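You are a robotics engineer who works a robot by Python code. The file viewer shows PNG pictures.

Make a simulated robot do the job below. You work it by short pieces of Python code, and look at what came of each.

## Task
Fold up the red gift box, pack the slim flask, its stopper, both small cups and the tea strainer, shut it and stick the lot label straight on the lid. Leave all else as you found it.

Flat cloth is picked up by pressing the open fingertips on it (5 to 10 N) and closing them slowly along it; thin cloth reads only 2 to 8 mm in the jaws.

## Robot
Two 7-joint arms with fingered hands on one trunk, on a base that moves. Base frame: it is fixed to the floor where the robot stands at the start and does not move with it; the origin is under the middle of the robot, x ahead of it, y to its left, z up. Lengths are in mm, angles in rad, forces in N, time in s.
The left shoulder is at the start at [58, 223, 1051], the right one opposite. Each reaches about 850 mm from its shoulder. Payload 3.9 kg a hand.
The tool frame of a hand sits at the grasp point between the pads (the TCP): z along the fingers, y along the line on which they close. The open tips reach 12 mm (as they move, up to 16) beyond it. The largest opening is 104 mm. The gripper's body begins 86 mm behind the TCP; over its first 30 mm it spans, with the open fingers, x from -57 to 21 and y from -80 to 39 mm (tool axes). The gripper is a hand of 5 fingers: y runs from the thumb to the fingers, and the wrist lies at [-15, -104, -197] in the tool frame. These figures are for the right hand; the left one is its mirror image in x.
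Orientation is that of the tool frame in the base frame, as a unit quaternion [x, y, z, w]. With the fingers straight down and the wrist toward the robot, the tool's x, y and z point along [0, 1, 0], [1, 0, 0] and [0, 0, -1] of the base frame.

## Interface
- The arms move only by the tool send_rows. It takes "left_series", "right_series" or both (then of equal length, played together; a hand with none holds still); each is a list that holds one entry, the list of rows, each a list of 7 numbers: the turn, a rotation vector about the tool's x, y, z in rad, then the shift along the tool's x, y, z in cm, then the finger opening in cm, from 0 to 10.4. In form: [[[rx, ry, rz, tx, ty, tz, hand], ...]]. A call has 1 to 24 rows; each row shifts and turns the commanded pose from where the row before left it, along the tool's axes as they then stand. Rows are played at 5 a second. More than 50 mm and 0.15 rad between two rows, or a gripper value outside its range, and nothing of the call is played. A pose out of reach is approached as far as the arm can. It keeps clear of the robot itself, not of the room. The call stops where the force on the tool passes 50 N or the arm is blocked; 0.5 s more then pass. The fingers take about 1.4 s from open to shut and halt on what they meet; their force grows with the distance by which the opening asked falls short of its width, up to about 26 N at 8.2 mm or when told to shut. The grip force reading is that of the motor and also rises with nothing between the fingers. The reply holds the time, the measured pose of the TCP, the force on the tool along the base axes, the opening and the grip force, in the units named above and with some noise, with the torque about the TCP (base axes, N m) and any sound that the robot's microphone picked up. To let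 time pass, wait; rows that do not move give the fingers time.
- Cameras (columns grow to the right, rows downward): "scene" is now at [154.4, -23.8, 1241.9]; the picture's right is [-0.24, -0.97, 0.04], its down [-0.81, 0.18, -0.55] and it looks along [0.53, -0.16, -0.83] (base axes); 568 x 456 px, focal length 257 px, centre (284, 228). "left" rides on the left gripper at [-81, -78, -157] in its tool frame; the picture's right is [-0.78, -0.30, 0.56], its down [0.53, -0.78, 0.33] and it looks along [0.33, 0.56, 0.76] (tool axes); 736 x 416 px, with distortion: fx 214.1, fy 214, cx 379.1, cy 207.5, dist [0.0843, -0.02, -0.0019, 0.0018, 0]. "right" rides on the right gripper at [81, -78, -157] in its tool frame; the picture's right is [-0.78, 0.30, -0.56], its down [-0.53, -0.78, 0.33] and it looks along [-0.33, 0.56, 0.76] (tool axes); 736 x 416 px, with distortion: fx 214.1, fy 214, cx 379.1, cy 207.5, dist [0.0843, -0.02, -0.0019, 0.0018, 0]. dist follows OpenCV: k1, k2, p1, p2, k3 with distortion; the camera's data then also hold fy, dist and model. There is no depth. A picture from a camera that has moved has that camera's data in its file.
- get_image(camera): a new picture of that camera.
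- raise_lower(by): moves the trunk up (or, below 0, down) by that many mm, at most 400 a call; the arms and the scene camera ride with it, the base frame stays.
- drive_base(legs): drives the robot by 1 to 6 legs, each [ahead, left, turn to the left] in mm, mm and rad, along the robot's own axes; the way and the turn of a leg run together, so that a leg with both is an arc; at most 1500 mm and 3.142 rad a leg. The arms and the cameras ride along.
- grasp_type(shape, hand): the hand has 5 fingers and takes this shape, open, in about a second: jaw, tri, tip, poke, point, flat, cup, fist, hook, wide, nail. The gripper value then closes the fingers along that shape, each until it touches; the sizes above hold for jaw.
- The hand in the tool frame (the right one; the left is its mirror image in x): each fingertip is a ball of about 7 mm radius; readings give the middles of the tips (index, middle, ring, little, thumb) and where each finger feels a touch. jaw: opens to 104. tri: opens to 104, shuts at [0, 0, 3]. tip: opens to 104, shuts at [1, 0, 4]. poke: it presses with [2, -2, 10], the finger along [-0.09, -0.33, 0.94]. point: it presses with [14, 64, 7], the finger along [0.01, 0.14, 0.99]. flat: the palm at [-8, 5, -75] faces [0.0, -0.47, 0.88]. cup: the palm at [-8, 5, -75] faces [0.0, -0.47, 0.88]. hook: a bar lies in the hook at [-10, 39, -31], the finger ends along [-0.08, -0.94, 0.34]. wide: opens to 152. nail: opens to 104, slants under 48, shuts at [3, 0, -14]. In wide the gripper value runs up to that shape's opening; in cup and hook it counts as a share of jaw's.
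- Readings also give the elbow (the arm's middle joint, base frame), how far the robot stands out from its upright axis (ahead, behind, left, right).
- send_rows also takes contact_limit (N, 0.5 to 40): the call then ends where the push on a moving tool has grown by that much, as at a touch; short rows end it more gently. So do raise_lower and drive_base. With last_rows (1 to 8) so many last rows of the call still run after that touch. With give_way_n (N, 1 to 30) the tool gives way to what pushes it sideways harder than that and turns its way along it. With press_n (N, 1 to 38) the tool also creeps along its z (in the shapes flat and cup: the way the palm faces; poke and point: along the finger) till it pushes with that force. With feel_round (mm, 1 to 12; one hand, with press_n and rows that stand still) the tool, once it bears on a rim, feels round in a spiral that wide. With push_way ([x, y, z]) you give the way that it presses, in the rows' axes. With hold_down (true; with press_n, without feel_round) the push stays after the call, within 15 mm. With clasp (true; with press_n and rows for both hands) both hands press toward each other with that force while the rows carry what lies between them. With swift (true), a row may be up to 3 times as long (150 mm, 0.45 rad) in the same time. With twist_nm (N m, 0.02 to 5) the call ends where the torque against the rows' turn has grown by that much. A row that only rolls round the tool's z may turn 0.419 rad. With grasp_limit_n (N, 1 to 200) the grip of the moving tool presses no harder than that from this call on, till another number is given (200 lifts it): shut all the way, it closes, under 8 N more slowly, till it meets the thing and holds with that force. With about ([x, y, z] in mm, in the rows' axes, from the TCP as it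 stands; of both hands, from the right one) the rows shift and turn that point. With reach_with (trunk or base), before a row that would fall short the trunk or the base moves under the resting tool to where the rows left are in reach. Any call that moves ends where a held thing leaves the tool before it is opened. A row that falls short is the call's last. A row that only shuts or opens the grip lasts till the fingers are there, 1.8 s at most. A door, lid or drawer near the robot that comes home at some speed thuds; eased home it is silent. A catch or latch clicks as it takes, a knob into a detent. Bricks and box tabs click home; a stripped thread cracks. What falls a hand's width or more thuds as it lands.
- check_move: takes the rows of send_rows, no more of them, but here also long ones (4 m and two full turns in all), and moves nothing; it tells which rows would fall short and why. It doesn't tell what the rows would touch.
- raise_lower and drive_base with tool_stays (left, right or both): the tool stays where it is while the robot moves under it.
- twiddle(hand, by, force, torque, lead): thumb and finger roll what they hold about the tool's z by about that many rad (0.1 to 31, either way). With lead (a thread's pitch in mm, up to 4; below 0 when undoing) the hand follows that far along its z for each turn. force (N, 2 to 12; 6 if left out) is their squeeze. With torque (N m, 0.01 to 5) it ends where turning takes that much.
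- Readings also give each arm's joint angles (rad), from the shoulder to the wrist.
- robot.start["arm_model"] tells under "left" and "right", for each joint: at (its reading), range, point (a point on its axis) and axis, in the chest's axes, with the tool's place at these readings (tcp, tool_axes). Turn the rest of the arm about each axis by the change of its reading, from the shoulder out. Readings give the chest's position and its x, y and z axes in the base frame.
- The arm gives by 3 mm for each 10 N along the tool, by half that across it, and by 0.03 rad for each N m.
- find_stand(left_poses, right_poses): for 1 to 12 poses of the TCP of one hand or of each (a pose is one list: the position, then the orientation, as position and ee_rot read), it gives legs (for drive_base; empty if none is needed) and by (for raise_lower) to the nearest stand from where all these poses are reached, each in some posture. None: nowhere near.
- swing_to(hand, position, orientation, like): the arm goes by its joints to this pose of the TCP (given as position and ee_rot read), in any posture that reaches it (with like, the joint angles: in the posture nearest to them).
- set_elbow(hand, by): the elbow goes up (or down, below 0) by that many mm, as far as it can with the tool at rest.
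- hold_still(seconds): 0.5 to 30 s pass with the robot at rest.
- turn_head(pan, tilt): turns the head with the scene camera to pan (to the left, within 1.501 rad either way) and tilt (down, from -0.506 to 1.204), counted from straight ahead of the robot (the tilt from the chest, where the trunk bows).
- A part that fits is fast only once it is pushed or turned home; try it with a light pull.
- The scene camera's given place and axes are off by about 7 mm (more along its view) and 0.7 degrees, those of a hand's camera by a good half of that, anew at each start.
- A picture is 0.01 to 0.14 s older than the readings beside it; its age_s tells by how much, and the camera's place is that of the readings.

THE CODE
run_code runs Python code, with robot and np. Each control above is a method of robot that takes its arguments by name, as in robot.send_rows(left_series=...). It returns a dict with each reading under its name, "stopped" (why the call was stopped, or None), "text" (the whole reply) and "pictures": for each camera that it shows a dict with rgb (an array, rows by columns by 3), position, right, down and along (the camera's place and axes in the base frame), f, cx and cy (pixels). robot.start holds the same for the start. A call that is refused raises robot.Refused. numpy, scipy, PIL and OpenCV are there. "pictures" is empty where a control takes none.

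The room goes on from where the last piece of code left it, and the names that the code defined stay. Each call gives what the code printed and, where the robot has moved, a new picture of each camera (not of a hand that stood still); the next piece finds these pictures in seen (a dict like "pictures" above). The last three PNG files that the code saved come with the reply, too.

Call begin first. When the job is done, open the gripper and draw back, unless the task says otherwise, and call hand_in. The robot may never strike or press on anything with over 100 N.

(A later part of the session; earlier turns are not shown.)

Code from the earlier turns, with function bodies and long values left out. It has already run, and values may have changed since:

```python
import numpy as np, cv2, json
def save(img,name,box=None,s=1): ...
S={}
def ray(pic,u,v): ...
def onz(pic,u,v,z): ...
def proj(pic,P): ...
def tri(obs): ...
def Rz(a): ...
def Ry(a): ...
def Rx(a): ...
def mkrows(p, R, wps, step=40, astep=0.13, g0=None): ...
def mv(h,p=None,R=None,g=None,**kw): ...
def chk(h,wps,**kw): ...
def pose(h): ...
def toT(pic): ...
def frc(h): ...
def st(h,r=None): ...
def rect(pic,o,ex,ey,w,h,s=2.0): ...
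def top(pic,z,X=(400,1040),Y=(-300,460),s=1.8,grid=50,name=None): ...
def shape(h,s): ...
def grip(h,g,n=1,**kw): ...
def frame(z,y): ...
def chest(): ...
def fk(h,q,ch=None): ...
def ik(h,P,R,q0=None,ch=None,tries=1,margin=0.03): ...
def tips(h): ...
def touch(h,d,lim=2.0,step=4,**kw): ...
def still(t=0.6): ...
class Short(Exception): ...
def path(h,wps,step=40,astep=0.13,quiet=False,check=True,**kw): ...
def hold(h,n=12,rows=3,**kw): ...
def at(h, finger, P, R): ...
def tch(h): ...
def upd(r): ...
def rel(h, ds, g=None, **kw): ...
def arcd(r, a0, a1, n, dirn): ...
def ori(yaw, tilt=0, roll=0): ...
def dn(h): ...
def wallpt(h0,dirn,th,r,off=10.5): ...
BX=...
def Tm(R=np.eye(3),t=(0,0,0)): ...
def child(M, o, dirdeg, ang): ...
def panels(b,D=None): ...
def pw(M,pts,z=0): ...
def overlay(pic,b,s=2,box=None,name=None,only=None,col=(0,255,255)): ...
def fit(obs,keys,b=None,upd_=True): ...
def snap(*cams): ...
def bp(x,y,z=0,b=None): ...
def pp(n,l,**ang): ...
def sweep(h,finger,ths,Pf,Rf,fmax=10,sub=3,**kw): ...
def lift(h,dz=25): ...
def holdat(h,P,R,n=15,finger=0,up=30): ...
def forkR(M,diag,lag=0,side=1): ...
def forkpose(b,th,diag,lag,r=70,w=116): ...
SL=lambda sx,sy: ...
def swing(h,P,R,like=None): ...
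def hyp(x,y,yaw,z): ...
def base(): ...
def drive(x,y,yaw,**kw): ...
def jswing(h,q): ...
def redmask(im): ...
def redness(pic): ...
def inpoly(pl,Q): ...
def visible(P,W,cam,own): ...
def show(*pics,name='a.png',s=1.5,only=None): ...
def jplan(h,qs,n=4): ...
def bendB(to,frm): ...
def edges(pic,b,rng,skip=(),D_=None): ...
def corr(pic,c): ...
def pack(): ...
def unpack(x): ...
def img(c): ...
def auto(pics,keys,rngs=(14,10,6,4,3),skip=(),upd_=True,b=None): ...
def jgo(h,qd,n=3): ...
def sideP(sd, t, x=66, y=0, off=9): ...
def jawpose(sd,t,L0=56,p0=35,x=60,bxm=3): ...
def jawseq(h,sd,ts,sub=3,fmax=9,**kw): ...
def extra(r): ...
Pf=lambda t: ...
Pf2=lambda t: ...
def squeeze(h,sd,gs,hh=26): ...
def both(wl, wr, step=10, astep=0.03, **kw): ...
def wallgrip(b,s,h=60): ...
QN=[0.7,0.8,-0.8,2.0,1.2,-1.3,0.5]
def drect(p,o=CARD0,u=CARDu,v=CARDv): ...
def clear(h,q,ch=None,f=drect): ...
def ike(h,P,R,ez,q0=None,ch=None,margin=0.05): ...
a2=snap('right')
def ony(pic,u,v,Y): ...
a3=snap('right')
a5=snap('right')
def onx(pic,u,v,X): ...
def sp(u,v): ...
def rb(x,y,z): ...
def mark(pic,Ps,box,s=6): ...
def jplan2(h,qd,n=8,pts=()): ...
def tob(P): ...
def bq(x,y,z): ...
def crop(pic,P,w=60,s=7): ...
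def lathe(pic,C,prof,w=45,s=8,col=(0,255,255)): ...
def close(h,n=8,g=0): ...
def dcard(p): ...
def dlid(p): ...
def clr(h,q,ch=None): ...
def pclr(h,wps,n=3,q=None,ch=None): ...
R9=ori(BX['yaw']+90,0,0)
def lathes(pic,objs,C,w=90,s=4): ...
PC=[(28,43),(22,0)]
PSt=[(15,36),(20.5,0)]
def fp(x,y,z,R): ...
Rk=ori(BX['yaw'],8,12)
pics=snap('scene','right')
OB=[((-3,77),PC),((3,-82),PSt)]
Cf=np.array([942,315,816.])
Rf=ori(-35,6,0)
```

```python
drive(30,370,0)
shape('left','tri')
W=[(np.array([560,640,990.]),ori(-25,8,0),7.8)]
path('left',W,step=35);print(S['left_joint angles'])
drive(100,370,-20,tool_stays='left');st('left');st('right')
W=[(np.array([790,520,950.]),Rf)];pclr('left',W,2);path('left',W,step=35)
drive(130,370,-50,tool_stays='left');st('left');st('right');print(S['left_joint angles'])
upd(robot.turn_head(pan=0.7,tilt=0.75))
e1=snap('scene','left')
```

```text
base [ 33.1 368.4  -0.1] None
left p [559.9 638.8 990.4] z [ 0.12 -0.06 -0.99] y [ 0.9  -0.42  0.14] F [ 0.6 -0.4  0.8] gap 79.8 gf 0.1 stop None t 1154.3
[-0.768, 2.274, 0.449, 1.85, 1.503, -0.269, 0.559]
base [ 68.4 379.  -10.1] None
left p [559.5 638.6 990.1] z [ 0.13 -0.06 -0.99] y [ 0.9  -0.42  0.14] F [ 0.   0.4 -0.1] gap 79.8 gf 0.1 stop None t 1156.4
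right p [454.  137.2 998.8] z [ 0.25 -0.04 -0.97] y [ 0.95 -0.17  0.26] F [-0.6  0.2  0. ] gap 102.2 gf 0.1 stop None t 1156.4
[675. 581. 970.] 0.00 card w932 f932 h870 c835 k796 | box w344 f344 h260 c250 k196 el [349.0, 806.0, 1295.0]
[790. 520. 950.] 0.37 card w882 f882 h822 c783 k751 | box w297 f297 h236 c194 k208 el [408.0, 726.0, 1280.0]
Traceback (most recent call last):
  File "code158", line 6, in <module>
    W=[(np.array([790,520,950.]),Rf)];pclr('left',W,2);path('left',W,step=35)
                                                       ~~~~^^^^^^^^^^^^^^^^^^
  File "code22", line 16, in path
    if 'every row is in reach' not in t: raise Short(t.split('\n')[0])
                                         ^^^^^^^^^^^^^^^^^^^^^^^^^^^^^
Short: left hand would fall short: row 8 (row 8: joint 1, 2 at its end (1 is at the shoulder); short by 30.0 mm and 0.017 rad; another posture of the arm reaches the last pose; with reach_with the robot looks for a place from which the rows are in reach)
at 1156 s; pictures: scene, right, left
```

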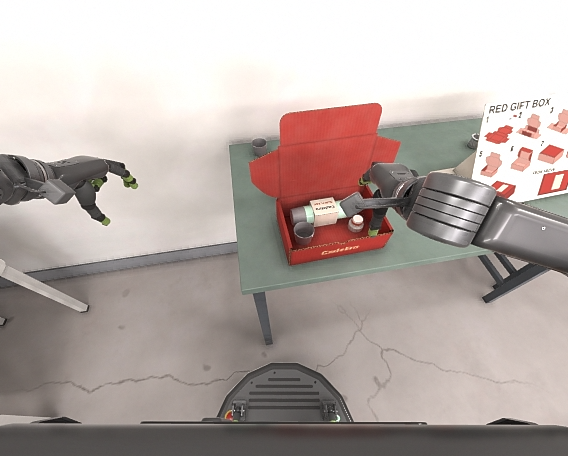

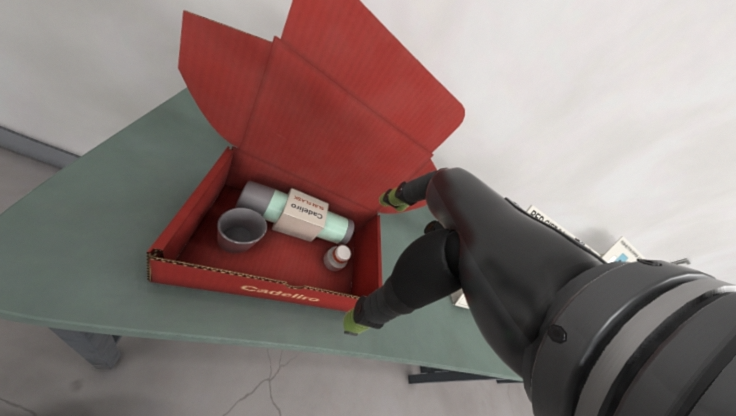

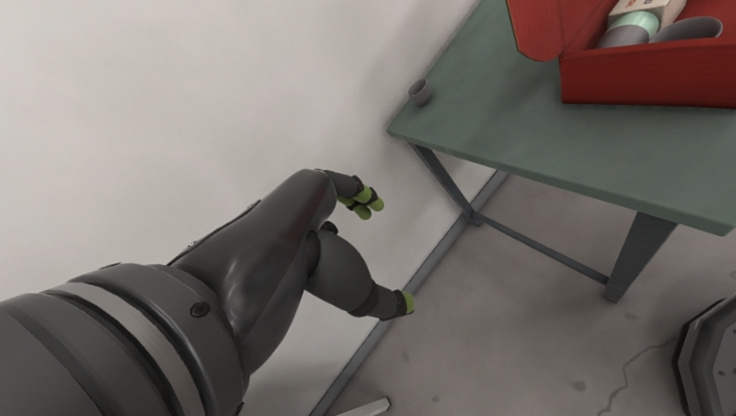

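```python
e,qn=ike('left',np.array([620,620,1000.]),ori(-25,8,0),1020,QN);print(e,qn.round(2),S['left_joint angles'])
jplan2('left',qn,8)
```

```text
3.329668299425617e-06 [ 0.59  0.91 -0.18  1.91  0.98 -1.38  0.17] [-0.318, 1.847, 0.138, 2.112, 1.23, -0.536, 0.635]
[560. 642. 989.] z [ 0.13 -0.07 -0.99] el [ 227.  897. 1263.] wr [ 448.  712. 1170.] []
[570. 670. 995.] z [ 0.16 -0.04 -0.99] el [ 210.  909. 1230.] wr [ 448.  730. 1173.] []
[577. 690. 997.] z [ 0.18 -0.03 -0.98] el [ 201.  915. 1195.] wr [ 450.  743. 1173.] []
[583. 701. 995.] z [ 0.19 -0.02 -0.98] el [ 199.  914. 1158.] wr [ 453.  750. 1170.] []
[590. 702. 992.] z [ 0.18 -0.02 -0.98] el [ 205.  908. 1122.] wr [ 460.  751. 1167.] []
[597. 694. 989.] z [ 0.17 -0.03 -0.98] el [ 218.  896. 1088.] wr [ 469.  745. 1165.] []
[605. 677. 988.] z [ 0.16 -0.05 -0.99] el [ 237.  877. 1059.] wr [ 481.  733. 1166.] []
[613. 652. 991.] z [ 0.14 -0.06 -0.99] el [ 262.  854. 1036.] wr [ 494.  714. 1171.] []
[ 620.  620. 1000.] z [ 0.13 -0.06 -0.99] el [ 290.  826. 1020.] wr [ 508.  689. 1181.] []
at 1156 s; pictures: none, as the robot has not moved
```

```python
jgo('left',qn,2)
W=[(np.array([780,540,950.]),Rf)];pclr('left',W,2);path('left',W,step=35)
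drive(130,370,-48,tool_stays='left');st('left');st('right');print(S['left_joint angles'],S['left_elbow'])
upd(robot.turn_head(pan=0.7,tilt=0.75))
e1=snap('scene','left')
```

```text
left p [ 619.7  619.8 1002.8] z [ 0.13 -0.06 -0.99] y [ 0.9  -0.42  0.14] F [ 0.1  0.1 -0.7] gap 79.8 gf 0.1 stop None t 1159.5
[0.586, 0.922, -0.18, 1.911, 1.002, -1.374, 0.166]
[700. 581. 975.] 0.00 card w930 f930 h869 c831 k797 | box w343 f343 h265 c245 k209 el [350.0, 766.0, 1019.0]
[780. 540. 950.] 0.00 card w887 f887 h830 c789 k761 | box w304 f302 h250 c199 k226 el [405.0, 693.0, 1047.0]
left p [779.8 541.9 948.8] z [ 0.09 -0.06 -0.99] y [ 0.81 -0.57  0.11] F [-0.4  0.3 -0.7] gap 79.8 gf 0.1 stop None t 1161.4
base [133.5 368.9 -48.1] None
left p [778.8 541.4 948.7] z [ 0.09 -0.06 -0.99] y [ 0.81 -0.57  0.11] F [ 0.7 -0.3  0.2] gap 79.8 gf 0.0 stop None t 1167.1
right p [ 284.8  -61.  1000.3] z [ 0.18 -0.19 -0.97] y [ 0.65 -0.72  0.26] F [-1.5 -0.7  0.3] gap 102.2 gf 0.1 stop None t 1167.1
[-0.463, 0.857, 1.002, 1.885, 1.11, -1.309, -0.101] [376.3, 772.9, 1002.3]
at 1169 s; pictures: scene, right, left
```

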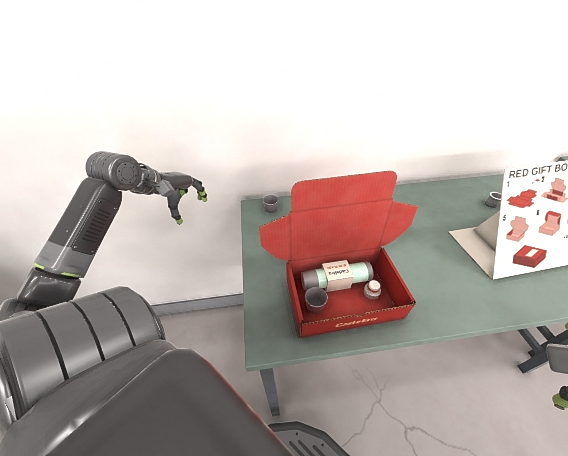

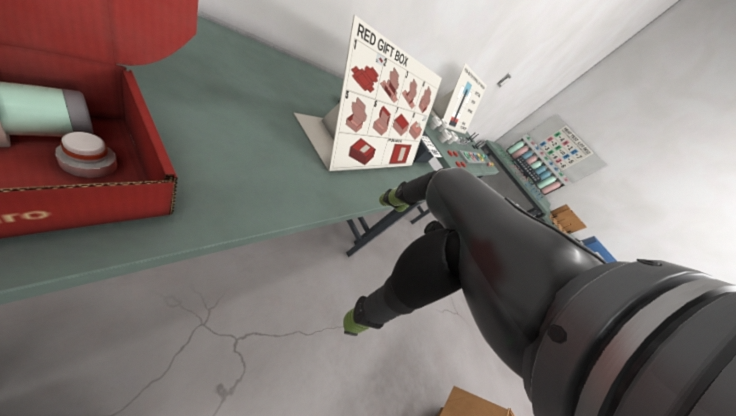

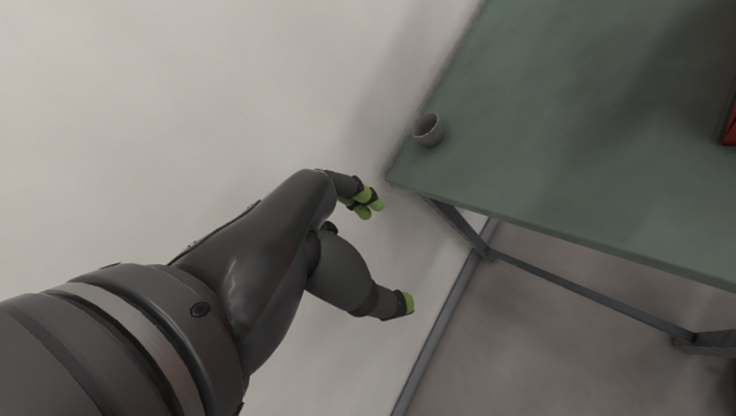

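```python
print('rim',onz(e1[1],425,124.5,823),onz(e1[0],270.5,200,823),'table corner',onz(e1[1],386,176,780))
W=[(np.array([880,380,900.]),Rf)];pclr('left',W,2);path('left',W,step=25)
e2=snap('left')
Cf=onz(e1[1],425,124.5,823);Cf[2]=816
prof=[(28,823),(22,780)]
save(np.hstack([lathe(e1[1],Cf,prof,35,10),lathe(e2,Cf,prof,50,7)]),'a.png')
```

```text
rim [939.689 314.743 823.   ] [941.399 315.511 823.   ] table corner [1010.441  418.759  780.   ]
[831. 461. 924.] 0.00 card w807 f807 h758 c708 k696 | box w241 f241 h220 c140 k196 el [501.0, 708.0, 1011.0]
[880. 380. 900.] 0.00 card w728 f728 h688 c628 k636 | box w205 f183 h205 c132 k197 el [547.0, 625.0, 994.0]
left p [882.4 378.3 900.4] z [ 0.09 -0.06 -0.99] y [ 0.81 -0.57  0.11] F [-0.3  0.7 -0.8] gap 79.8 gf 0.1 stop None t 1171.3
at 1171 s; pictures: scene, left, a.png
```

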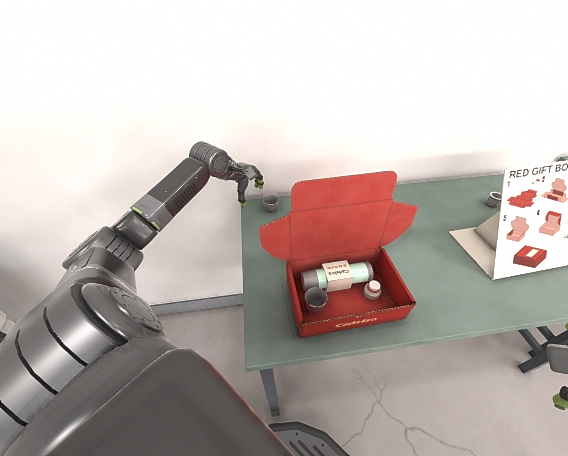

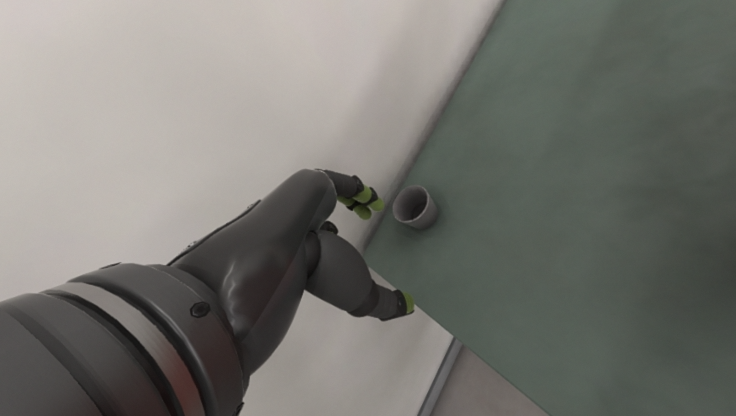

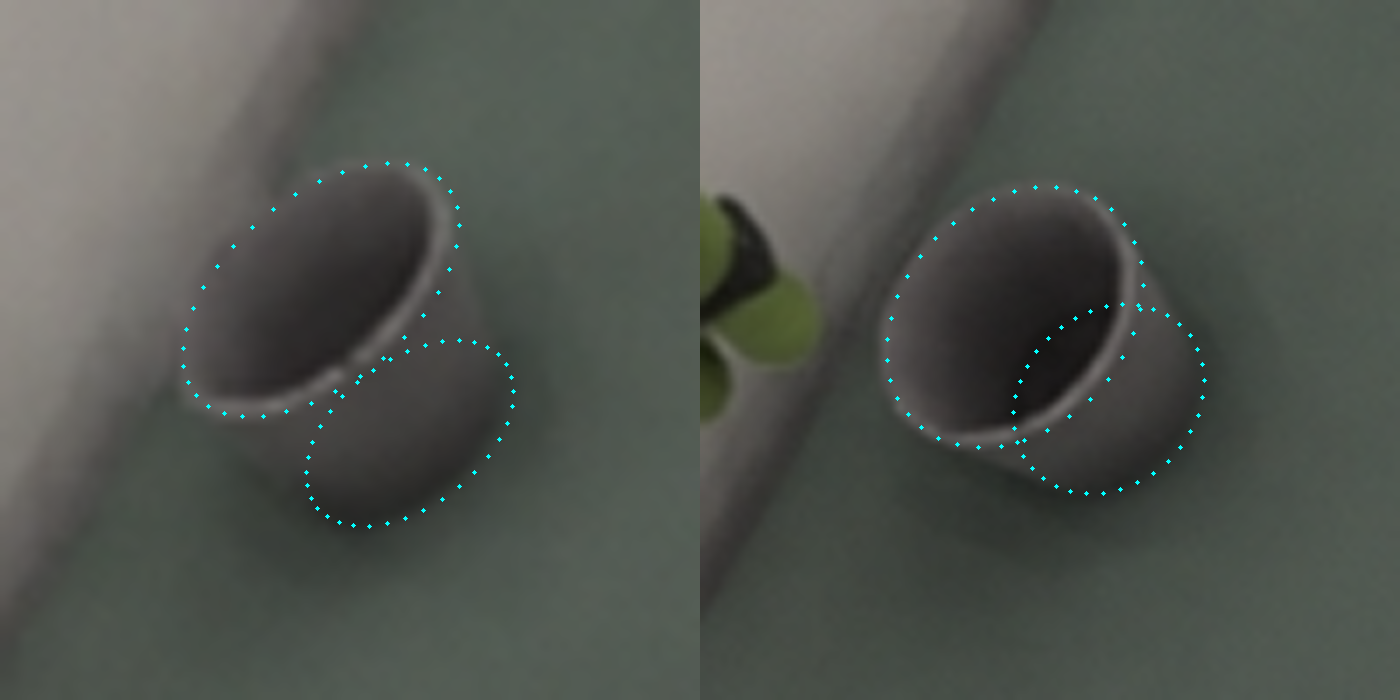

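```python
Rf=ori(-38,5,0);Cf=np.array([940,315.5,815.])+2*Rf[:,1]*[1,1,0]
path('left',[(Cf+[-8,5,50],Rf,7.6)],step=15,contact_limit=3,quiet=True)
path('left',[(Cf+[0,0,25],Rf)],step=8,contact_limit=3)
path('left',[(Cf,Rf)],step=6,contact_limit=2.5,quiet=True);path('left',[(Cf,Rf)],quiet=True)
close('left',8);still(1.0);st('left');Pgc=pose('left')[0]
rel('left',[(-3,0,8)]*4);still(0.5);st('left');print(tch('left'))
```

```text
left p [942.9 314.2 840.7] z [ 0.06 -0.06 -1.  ] y [ 0.78 -0.62  0.09] F [ 0.8  0.3 -1.1] gap 77.7 gf 0.0 stop None t 1177.1
left p [940.5 315.2 813.9] z [ 0.07 -0.05 -1.  ] y [ 0.79 -0.61  0.09] F [ 0.7  0.2 -0.2] gap 44.4 gf 8.4 stop None t 1181.5
[[-7.1, 21.8, 2.8], [6.1, 23.2, 2.9], None, None, [-1.2, -28.9, 3.3]]
left p [940.5 315.2 813.9] z [ 0.07 -0.05 -1.  ] y [ 0.79 -0.61  0.09] F [0.4 0.4 0.5] gap 44.6 gf 8.3 stop None t 1182.5
left p [929.2 313.7 846.4] z [ 0.07 -0.05 -1.  ] y [ 0.79 -0.61  0.09] F [-0.4  0.4  0.5] gap 44.2 gf 8.4 stop None t 1184.2
[[-6.6, 21.4, 2.8], [7.1, 22.2, 3.5], None, None, [0.8, -29.1, 3.3]]
at 1184 s; pictures: scene, left
```

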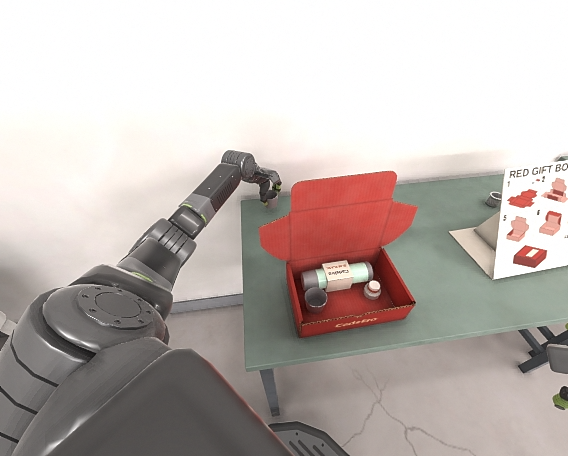

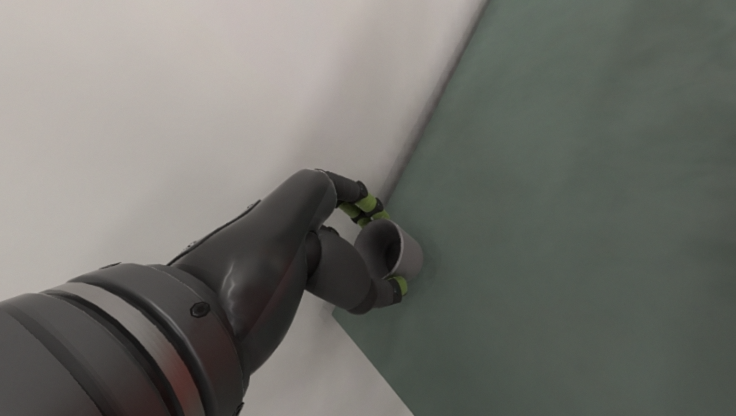

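```python
W=[(np.array([880,390,900.]),Rf),(np.array([760,540,950.]),Rf)];path('left',W,step=25,quiet=True)
drive(90,350,-10,tool_stays='left');st('left');st('right');print(S['left_joint angles'],S['left_elbow'])
W=[(np.array([540,560,950.]),Rf)];pclr('left',W,2);path('left',W,step=30,quiet=True)
drive(10,200,0);st('left');st('right');print(S['left_joint angles'],S['left_elbow'])
upd(robot.turn_head(pan=0,tilt=0.9))
path('right',[(rb(420,-330,1000),ori(0,15))],step=30)
R9=ori(BX['yaw']-90,5,0)
W=[(bq(-40,130,160),ori(-60,5,0)),(bq(-10,-4,130),R9)]
pclr('left',W,2)
```

```text
> left_touch: [[-7.3, 22.3, 2.8], [7.2, 22.1, 3.4], -, -, [0.2, -29.4, 3.0]]
base [111.6 362.1 -36.2] None
left p [758.9 539.5 949.5] z [ 0.06 -0.06 -1.  ] y [ 0.79 -0.61  0.08] F [ 0.3 -0.3  0.5] gap 43.8 gf 7.6 stop None t 1189.8
right p [ 354.8  -21.6 1000. ] z [ 0.21 -0.15 -0.97] y [ 0.78 -0.57  0.26] F [-0.2 -0.4  0.6] gap 102.2 gf 0.0 stop None t 1189.8
[-0.239, 1.187, 0.483, 1.78, 1.246, -1.094, -0.009] [360.3, 821.0, 1070.4]
[650. 551. 950.] 0.00 card w912 f912 h841 c822 k759 | box w321 f321 h226 c238 k149 el [345.0, 801.0, 1007.0]
[540. 560. 950.] 0.11 card w948 f948 h865 c862 k775 | box w369 f369 h260 c309 k160 el [243.0, 815.0, 1009.0]
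Traceback (most recent call last):
  File "code163", line 3, in <module>
    W=[(np.array([540,560,950.]),Rf)];pclr('left',W,2);path('left',W,step=30,quiet=True)
                                                       ~~~~^^^^^^^^^^^^^^^^^^^^^^^^^^^^^
  File "code22", line 16, in path
    if 'every row is in reach' not in t: raise Short(t.split('\n')[0])
                                         ^^^^^^^^^^^^^^^^^^^^^^^^^^^^^
Short: left hand would fall short: row 8 (row 8: joint 4 at its end (1 is at the shoulder); short by 4.0 mm and 0.0 rad; the last pose is in reach with the trunk moved by 50.0 mm; with reach_with the robot looks for a place from which the rows are in reach)
at 1190 s; pictures: scene, right, left
```

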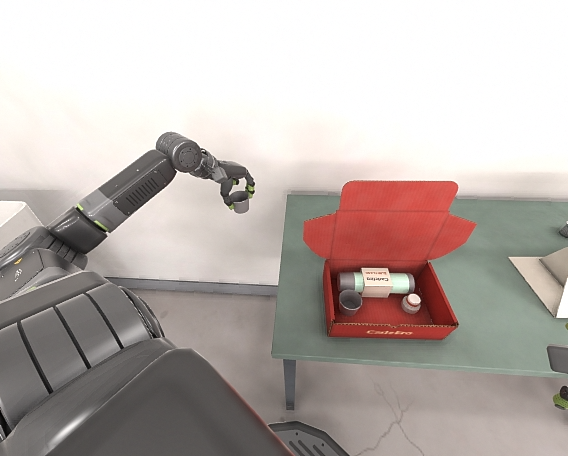

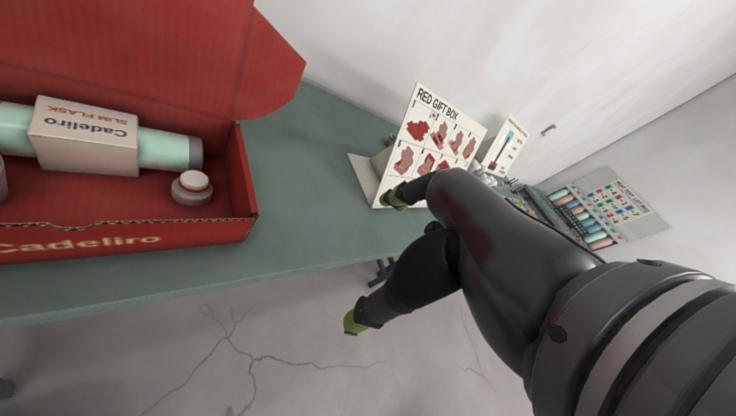

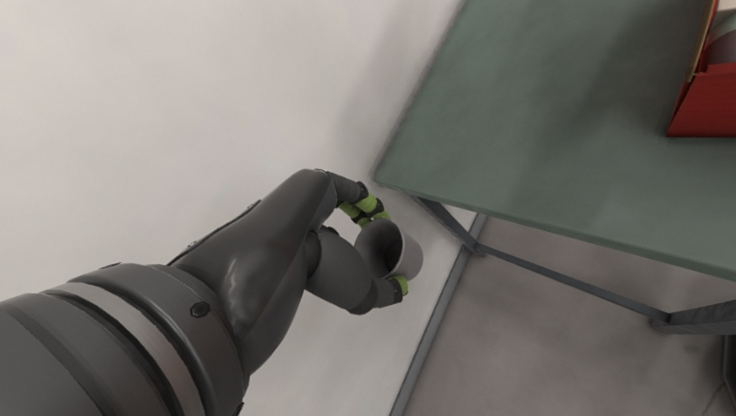

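```python
path('left',[(np.array([630,550,950.]),Rf)],step=30,quiet=True)
drive(60,340,0);st('left');st('right')
upd(robot.turn_head(pan=0,tilt=0.9))
path('left',[(rb(420,300,960),ori(-20,5,0))],step=30);print(S['left_joint angles'],S['left_elbow'])
drive(10,170,0)
path('right',[(rb(420,-330,1000),ori(0,15))],step=30)
R9=ori(BX['yaw']-90,5,0)
W=[(bq(-40,130,160),ori(-60,5,0)),(bq(-10,-4,130),R9)]
pclr('left',W,2)
```

```text
> left_touch: [[-7.7, 22.1, 3.0], [7.0, 21.7, 3.2], -, -, [-0.5, -29.3, 2.6]]
base [ 58.1 342.1  -0.3] None
left p [375.7 796.3 950.9] z [ 0.09 -0.   -1.  ] y [ 1.   -0.04  0.09] F [-0.5  0.5 -0.5] gap 44.0 gf 8.3 stop None t 1194.4
right p [482.6 170.4 999.4] z [ 0.26  0.   -0.97] y [ 0.97 -0.    0.26] F [ 0.8  0.  -0.3] gap 102.2 gf 0.0 stop None t 1194.4
   > left_touch: [[-6.7, 21.8, 2.9], [6.8, 22.6, 2.5], -, -, [-0.7, -28.0, 3.1]]
left p [480.1 640.3 959. ] z [ 0.08 -0.03 -1.  ] y [ 0.94 -0.34  0.08] F [-0.2  0.1 -0.2] gap 43.4 gf 8.1 stop None t 1197.8
[0.288, 1.162, -0.175, 2.21, 1.058, -1.192, 0.356] [64.3, 873.7, 1062.8]
base [ 14.6 170.2  -0.2] None
   > left_touch: [[-7.3, 21.8, 3.3], [7.5, 22.1, 3.0], -, -, [-0.9, -27.9, 2.3]]
right p [ 433.7 -160.3 1000.2] z [ 0.26 -0.   -0.97] y [0.97 0.   0.26] F [-1.2 -0.4  0.1] gap 102.2 gf 0.0 stop None t 1202.1
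[465. 382. 951.] 0.00 card w799 f799 h705 c721 k607 | box w315 f315 h200 c279 k111 el [165.0, 640.0, 1010.0]
[502. 293. 943.] 0.00 card w712 f712 h608 c661 k507 | box w232 f232 h144 c245 k75 el [237.0, 570.0, 998.0]
[519. 226. 928.] 0.00 card w641 f641 h536 c610 k438 | box w162 f162 h117 c220 k60 el [275.0, 514.0, 1000.0]
[537. 160. 913.] 0.00 card w564 f564 h462 c554 k366 | box w100 f100 h94 c193 k48 el [308.0, 447.0, 1016.0]
at 1202 s; pictures: scene, right, left
```

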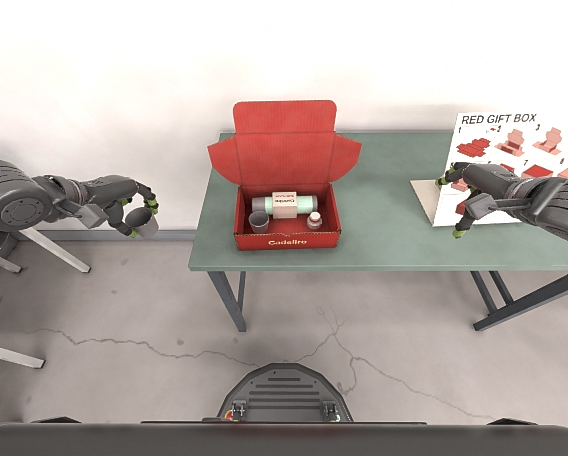

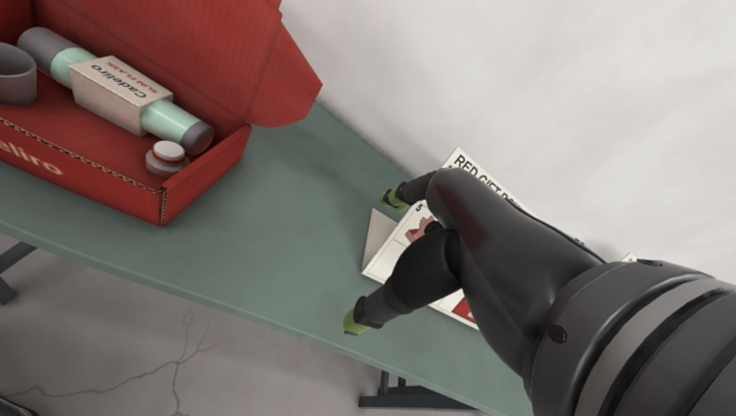

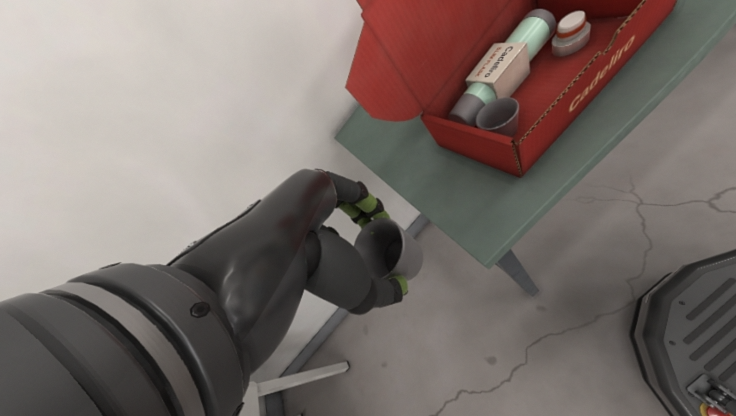

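```python
R9=ori(BX['yaw']-104,5,0)
W=[(bq(-40,130,160),ori(-60,5,0)),(bq(-12,-6,130),R9)]
path('left',W,step=30)
pics=snap('scene','left');auto(pics,['x','y','yaw'])
path('left',[(bq(-10,-6,65),R9)],step=10,contact_limit=2.5,quiet=True)
path('left',[(bq(-10,-6,31),R9)],step=4,contact_limit=2)
print(tob(pose('left')[0]),tch('left'))
```

```text
> left_touch: [[-7.0, 22.4, 2.4], [6.9, 23.1, 2.4], -, -, [-0.6, -28.1, 3.0]]
left p [535.4 158.3 912.7] z [-0.01 -0.08 -1.  ] y [-0.2  -0.98  0.08] F [-0.2  1.   0.1] gap 43.2 gf 8.0 stop None t 1205.9
x=547.0(0.3) y=164.4(0.3) yaw=2.3(0.1) n 300 med 0.5
   > left_touch: [[-7.5, 22.5, 2.7], [7.0, 23.3, 3.1], -, -, [-1.5, -27.5, 2.6]]
   > left_touch: [[-7.1, 21.4, 3.4], [7.4, 21.7, 3.2], -, -, [-1.0, -28.4, 2.0]]
left p [537.4 157.3 817.8] z [-0.02 -0.09 -1.  ] y [-0.2  -0.98  0.09] F [-1.  -0.5  0.9] gap 43.5 gf 8.5 stop stopped in row 9 (left hand): the force on the tool changed by as much as was asked; the commanded pose now lies on the row's line, as far along as the tool got t 1211.5
[-9.858 -6.703 36.3  ] [[-7.1, 21.4, 3.4], [7.4, 21.7, 3.2], None, None, [-1.0, -28.4, 2.0]]
at 1211 s; pictures: scene, left
```

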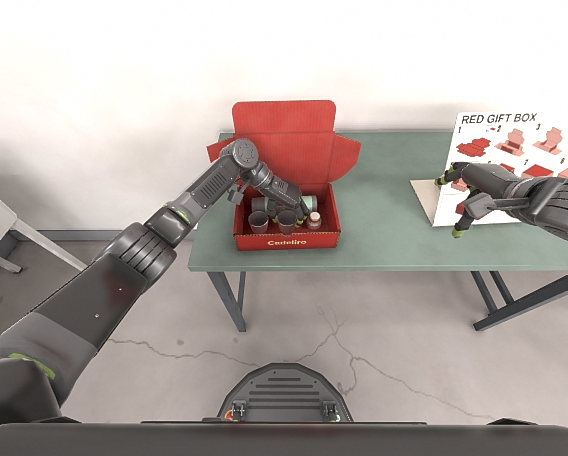

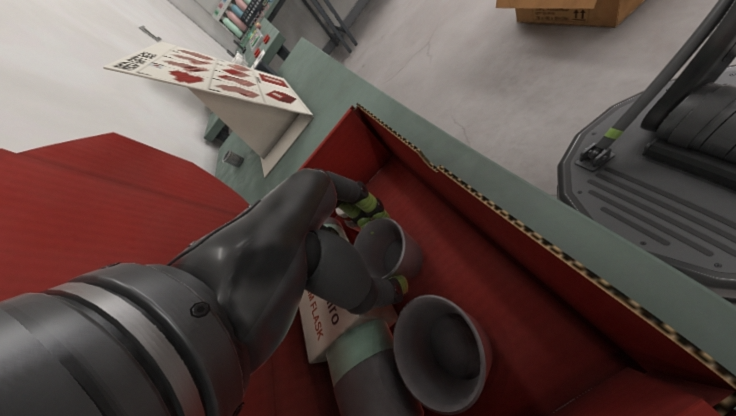

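```python
p,_=pose('left')
path('left',[(p-2*R9[:,1],R9,6.2)],quiet=True);still(1.0);st('left');print(tch('left'))
p,_=pose('left')
path('left',[(p+[0,0,25],R9),(p+[-10,0,110],R9)],step=10,quiet=True)
path('left',[(bq(-60,170,170),ori(-50,10,0))],step=30,quiet=True)
pics=snap('scene','left','right');auto(pics,['x','y','yaw'])
OB=[((-5,77),PC),((3,-82),PSt),((-9,-3),PC)]
save(np.hstack([lathes(pics[0],OB,bq(0,0,20),50,8),lathes(pics[1],OB,bq(0,0,20),100,4)]),'a.png')
```

```text
left p [537.9 159.9 817. ] z [-0.02 -0.09 -1.  ] y [-0.2  -0.98  0.09] F [-1.1 -0.1  0.8] gap 63.5 gf 0.0 stop None t 1213.3
None
x=547.4(0.1) y=165.2(0.2) yaw=2.0(0.1) n 652 med 0.6
at 1219 s; pictures: scene, left, a.png
```

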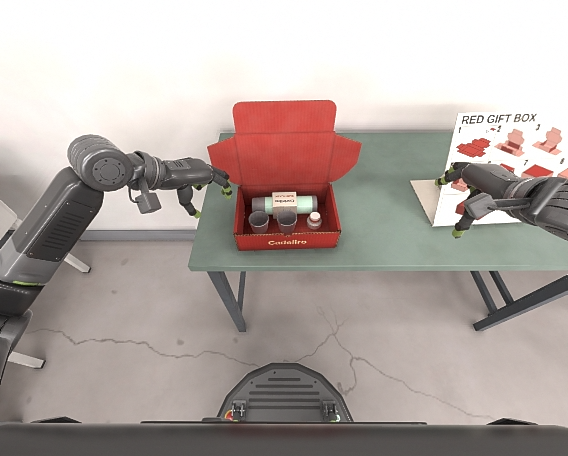

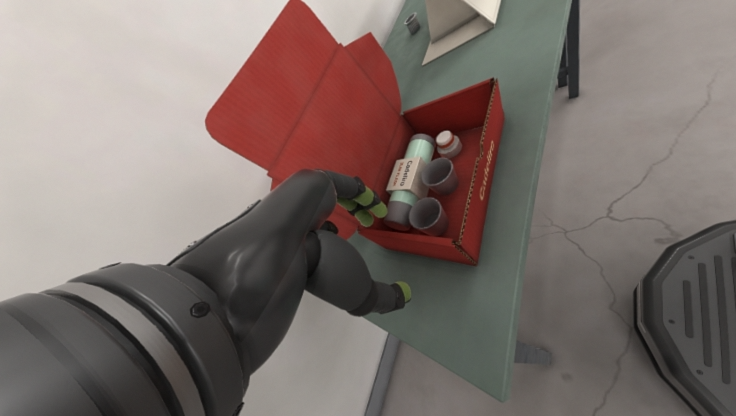

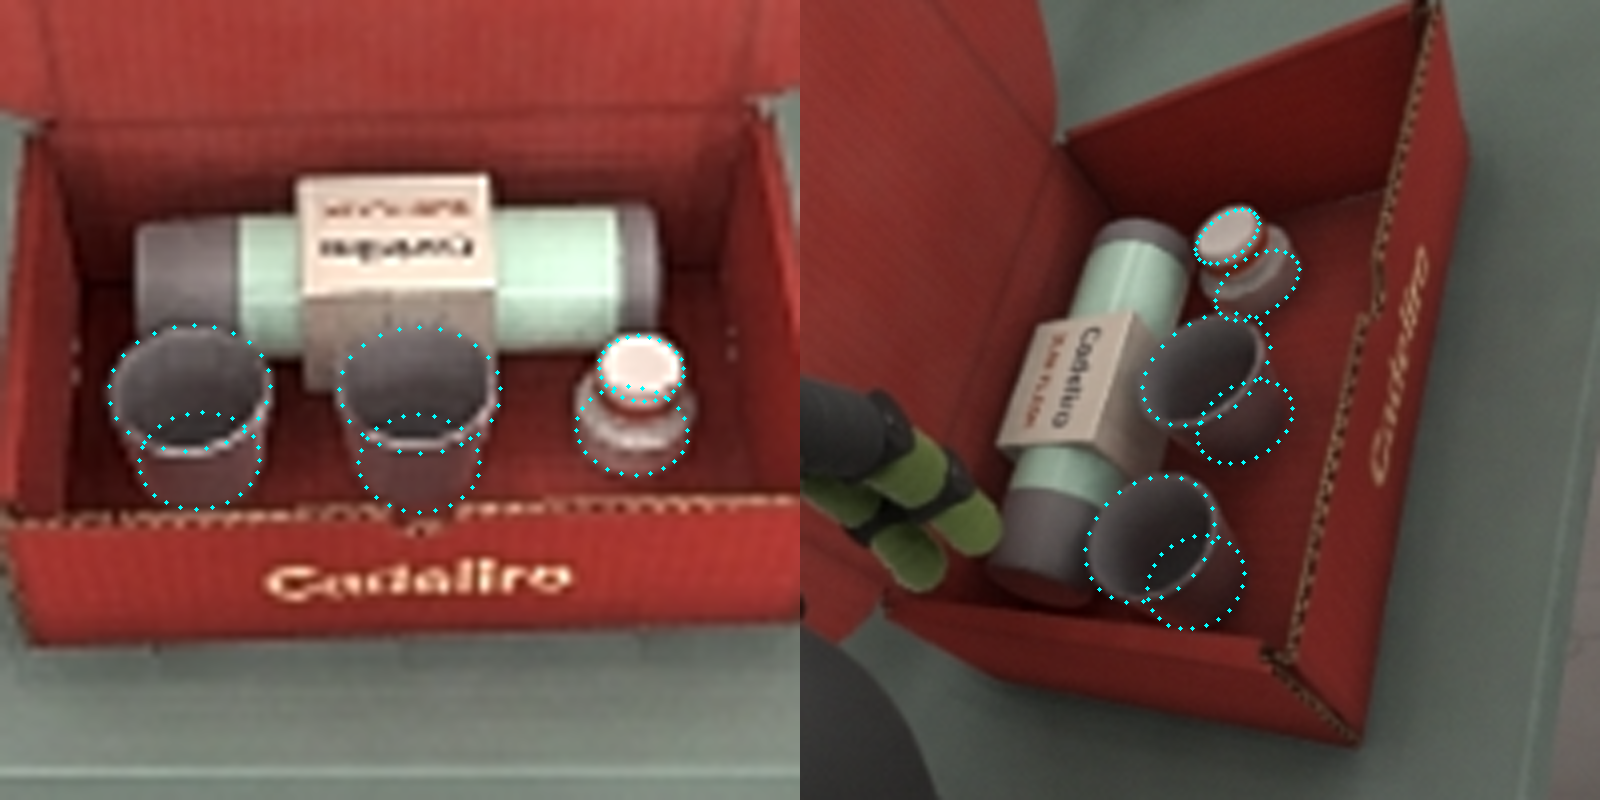

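```python
path('left',[(rb(400,330,1000),ori(-10,15))],step=30)
shape('right','poke')
Rk=ori(BX['yaw'],8,6)
path('right',[fp(-30,-50,170,Rk)],step=30,quiet=True)
path('right',[fp(-16,-45,70,Rk)],step=15,quiet=True)
path('right',[fp(-16,-44,17,Rk)],step=6,contact_limit=2.5);print(tob(tips('right')[0]))
path('right',[fp(-13,-14,17,Rk)],step=4,contact_limit=2.5);print(tob(tips('right')[0]))
path('right',[fp(-16,-30,20,Rk),fp(-16,-40,70,Rk),fp(-16,-70,150,Rk)],step=12,quiet=True)
pics=snap('scene','right');auto(pics,['x','y','yaw'])
OB=[((-5,77),PC),((3,-82),PSt),((-5,18),PC)]
save(np.hstack([lathes(pics[0],OB,bq(0,0,20),50,8),lathes(pics[1],OB,bq(0,0,20),100,4)]),'a.png')
```

```text
left p [ 414.1  498.  1000.1] z [ 0.25 -0.04 -0.97] y [ 0.95 -0.17  0.26] F [0.4 0.4 0.8] gap 63.5 gf 0.0 stop None t 1221.1
right p [529.9 119.1 803.7] z [ 0.13  0.11 -0.99] y [0.99 0.01 0.13] F [ 0.2 -0.9  0. ] gap 0.1 gf 0.2 stop None t 1230.4
[-18.064 -43.26   19.04 ]
right p [534.9 148.5 804.9] z [ 0.14  0.11 -0.98] y [0.99 0.02 0.14] F [ 0.2 -0.1  0.2] gap 0.1 gf 0.0 stop None t 1232.4
[-11.931 -13.979  20.245]
x=545.5(0.1) y=164.9(0.2) yaw=2.1(0.1) n 383 med 0.7
at 1236 s; pictures: scene, right, left, a.png
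```

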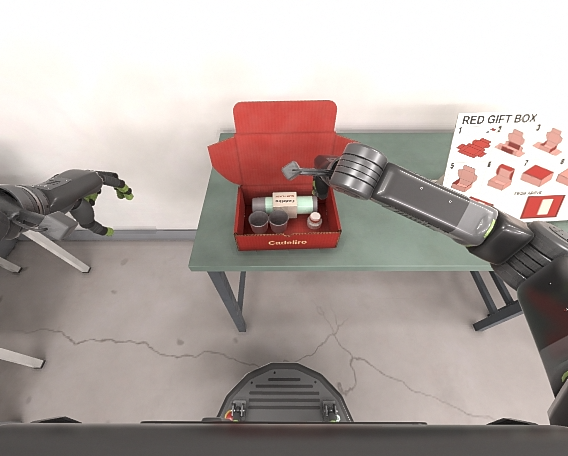

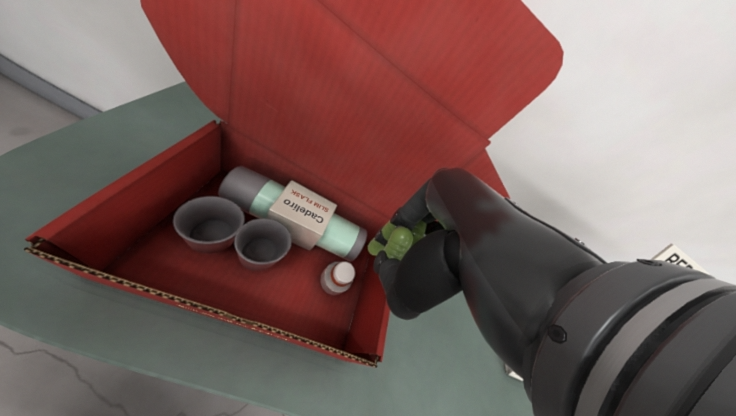

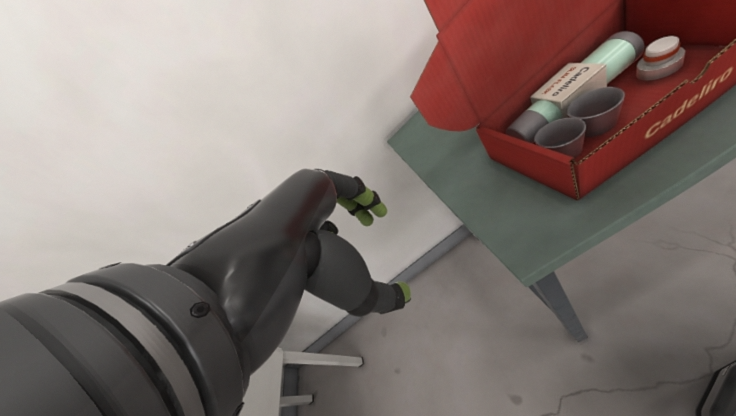

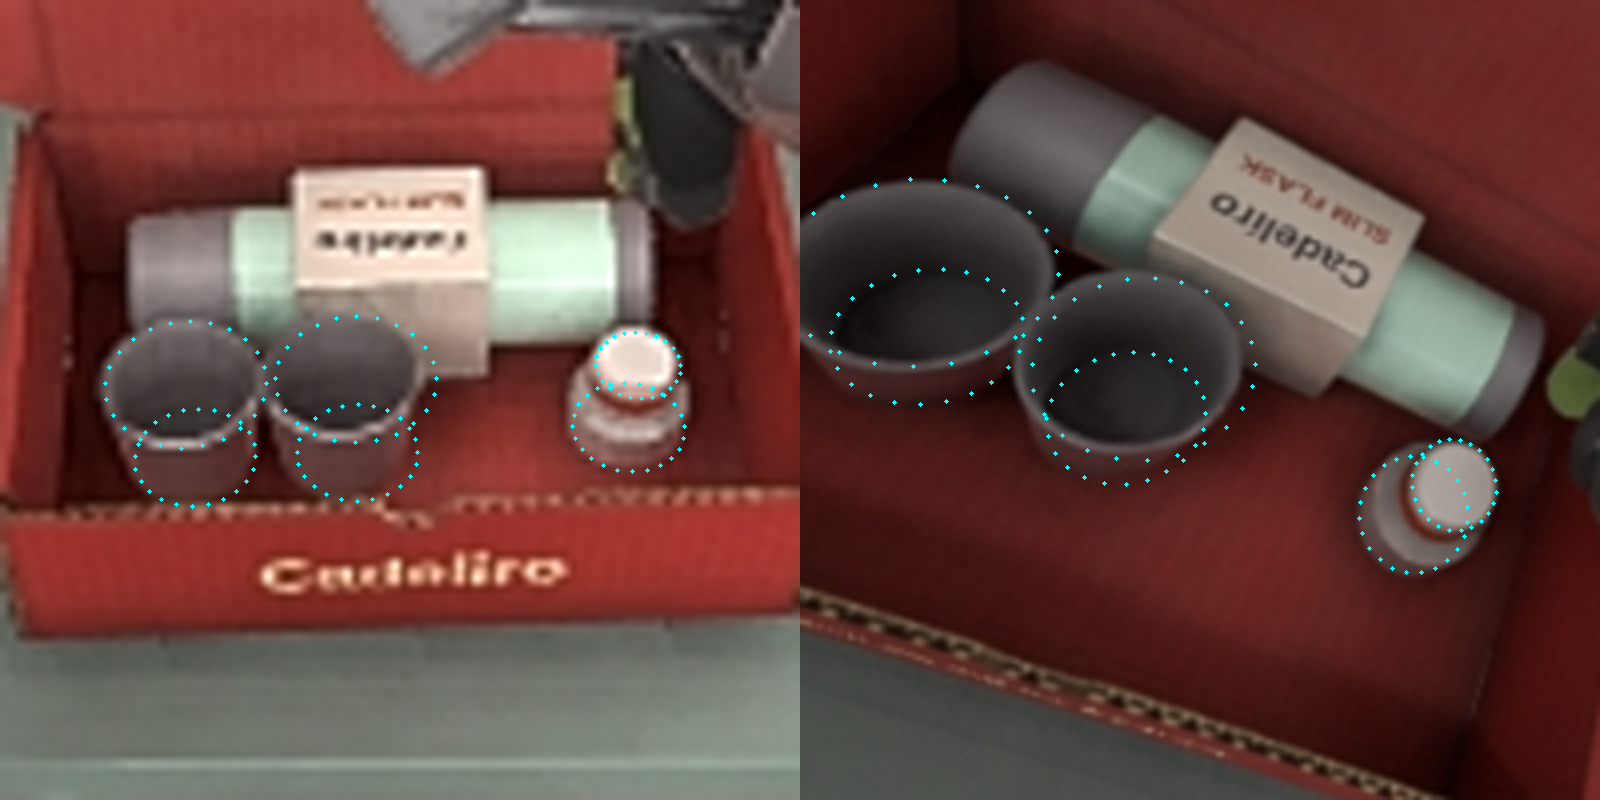

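```python
Ct=np.array([841,-486,817.])
prof=[(21,817),(15,817),(14,780)]
save(np.hstack([lathe(p,Ct,prof,35,8) for p in(a2,a3,a5)]),'a.png')
for name,R in(('yaw75 t10',ori(75,10,0)),('yaw70 t15 r-10',ori(70,15,-10)),('yaw90 t10',ori(90,10,0))):
  for st_ in((130,-760,45,1184),(140,-700,60,1150),(160,-620,60,1150),(140,-720,75,1150),(140,-680,60,1080)):
    ch=hyp(*st_)
    e,q=ike('right',Ct+[0,0,-8],R,1050,QN,ch);print(name,st_,'%.3f'%e,q.round(2),clear('right',q,ch,dcard))
```

```text
yaw75 t10 (130, -760, 45, 1184) 0.000 [ 1.1   0.37 -0.5   0.38  1.3  -0.84 -1.01] {'wrist': 123, 'fore': 21, 'hand': 123, 'cam': 70, 'el': [572.0, -783.0, 1051.0]}
yaw75 t10 (140, -700, 60, 1150) 0.000 [ 0.67  1.2  -0.76  1.27  1.69 -0.61 -0.52] {'wrist': 123, 'fore': 62, 'hand': 123, 'cam': 70, 'el': [647.0, -863.0, 1049.0]}
yaw75 t10 (160, -620, 60, 1150) 0.000 [-0.05  1.27 -0.07  1.48  1.71 -0.62 -0.58] {'wrist': 123, 'fore': 58, 'hand': 123, 'cam': 70, 'el': [639.0, -857.0, 1050.0]}
yaw75 t10 (140, -720, 75, 1150) 0.000 [-0.44  1.23  0.37  1.41  1.66 -0.61 -0.5 ] {'wrist': 123, 'fore': 64, 'hand': 123, 'cam': 70, 'el': [651.0, -866.0, 1049.0]}
yaw75 t10 (140, -680, 60, 1080) 0.000 [ 0.92  1.47 -0.98  1.5   1.84 -0.58 -0.45] {'wrist': 123, 'fore': 67, 'hand': 123, 'cam': 70, 'el': [659.0, -871.0, 1048.0]}
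yaw70 t15 r-10 (130, -760, 45, 1184) 0.000 [ 1.07  0.6  -1.16  0.82  1.45 -0.44 -0.53] {'wrist': 92, 'fore': 32, 'hand': 92, 'cam': 57, 'el': [592.0, -852.0, 1049.0]}
yaw70 t15 r-10 (140, -700, 60, 1150) 0.000 [ 0.52  1.24 -0.7   1.47  1.15 -0.42 -0.05] {'wrist': 92, 'fore': 51, 'hand': 92, 'cam': 57, 'el': [641.0, -884.0, 1050.0]}
yaw70 t15 r-10 (160, -620, 60, 1150) 0.000 [-0.27  1.26  0.08  1.65  1.22 -0.41 -0.18] {'wrist': 92, 'fore': 46, 'hand': 92, 'cam': 57, 'el': [627.0, -877.0, 1050.0]}
yaw70 t15 r-10 (140, -720, 75, 1150) 0.000 [-0.6   1.19  0.44  1.59  1.12 -0.42 -0.04] {'wrist': 92, 'fore': 52, 'hand': 92, 'cam': 57, 'el': [643.0, -885.0, 1049.0]}
yaw70 t15 r-10 (140, -680, 60, 1080) 0.000 [ 0.37  1.51 -0.5   1.69  1.26 -0.41  0.05] {'wrist': 92, 'fore': 54, 'hand': 92, 'cam': 57, 'el': [651.0, -889.0, 1051.0]}
yaw90 t10 (130, -760, 45, 1184) 0.179 [ 1.23  0.34 -0.75  0.13  1.7  -0.94 -1.42] {'wrist': 132, 'fore': 15, 'hand': 132, 'cam': 73, 'el': [575.0, -762.0, 1082.0]}
yaw90 t10 (140, -700, 60, 1150) 0.000 [ 0.81  1.14 -0.85  1.07  2.02 -0.82 -1.04] {'wrist': 156, 'fore': 69, 'hand': 156, 'cam': 90, 'el': [652.0, -838.0, 1049.0]}
yaw90 t10 (160, -620, 60, 1150) 0.000 [ 0.2   1.27 -0.27  1.3   2.01 -0.82 -1.05] {'wrist': 156, 'fore': 67, 'hand': 156, 'cam': 90, 'el': [649.0, -835.0, 1050.0]}
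yaw90 t10 (140, -720, 75, 1150) 0.000 [-0.24  1.25  0.21  1.22  2.   -0.8  -1.01] {'wrist': 156, 'fore': 73, 'hand': 156, 'cam': 90, 'el': [658.0, -844.0, 1049.0]}
yaw90 t10 (140, -680, 60, 1080) 0.000 [ 1.2   1.41 -1.25  1.32  2.21 -0.77 -0.97] {'wrist': 156, 'fore': 78, 'hand': 156, 'cam': 90, 'el': [666.0, -851.0, 1047.0]}
at 1236 s; pictures: a.png
```

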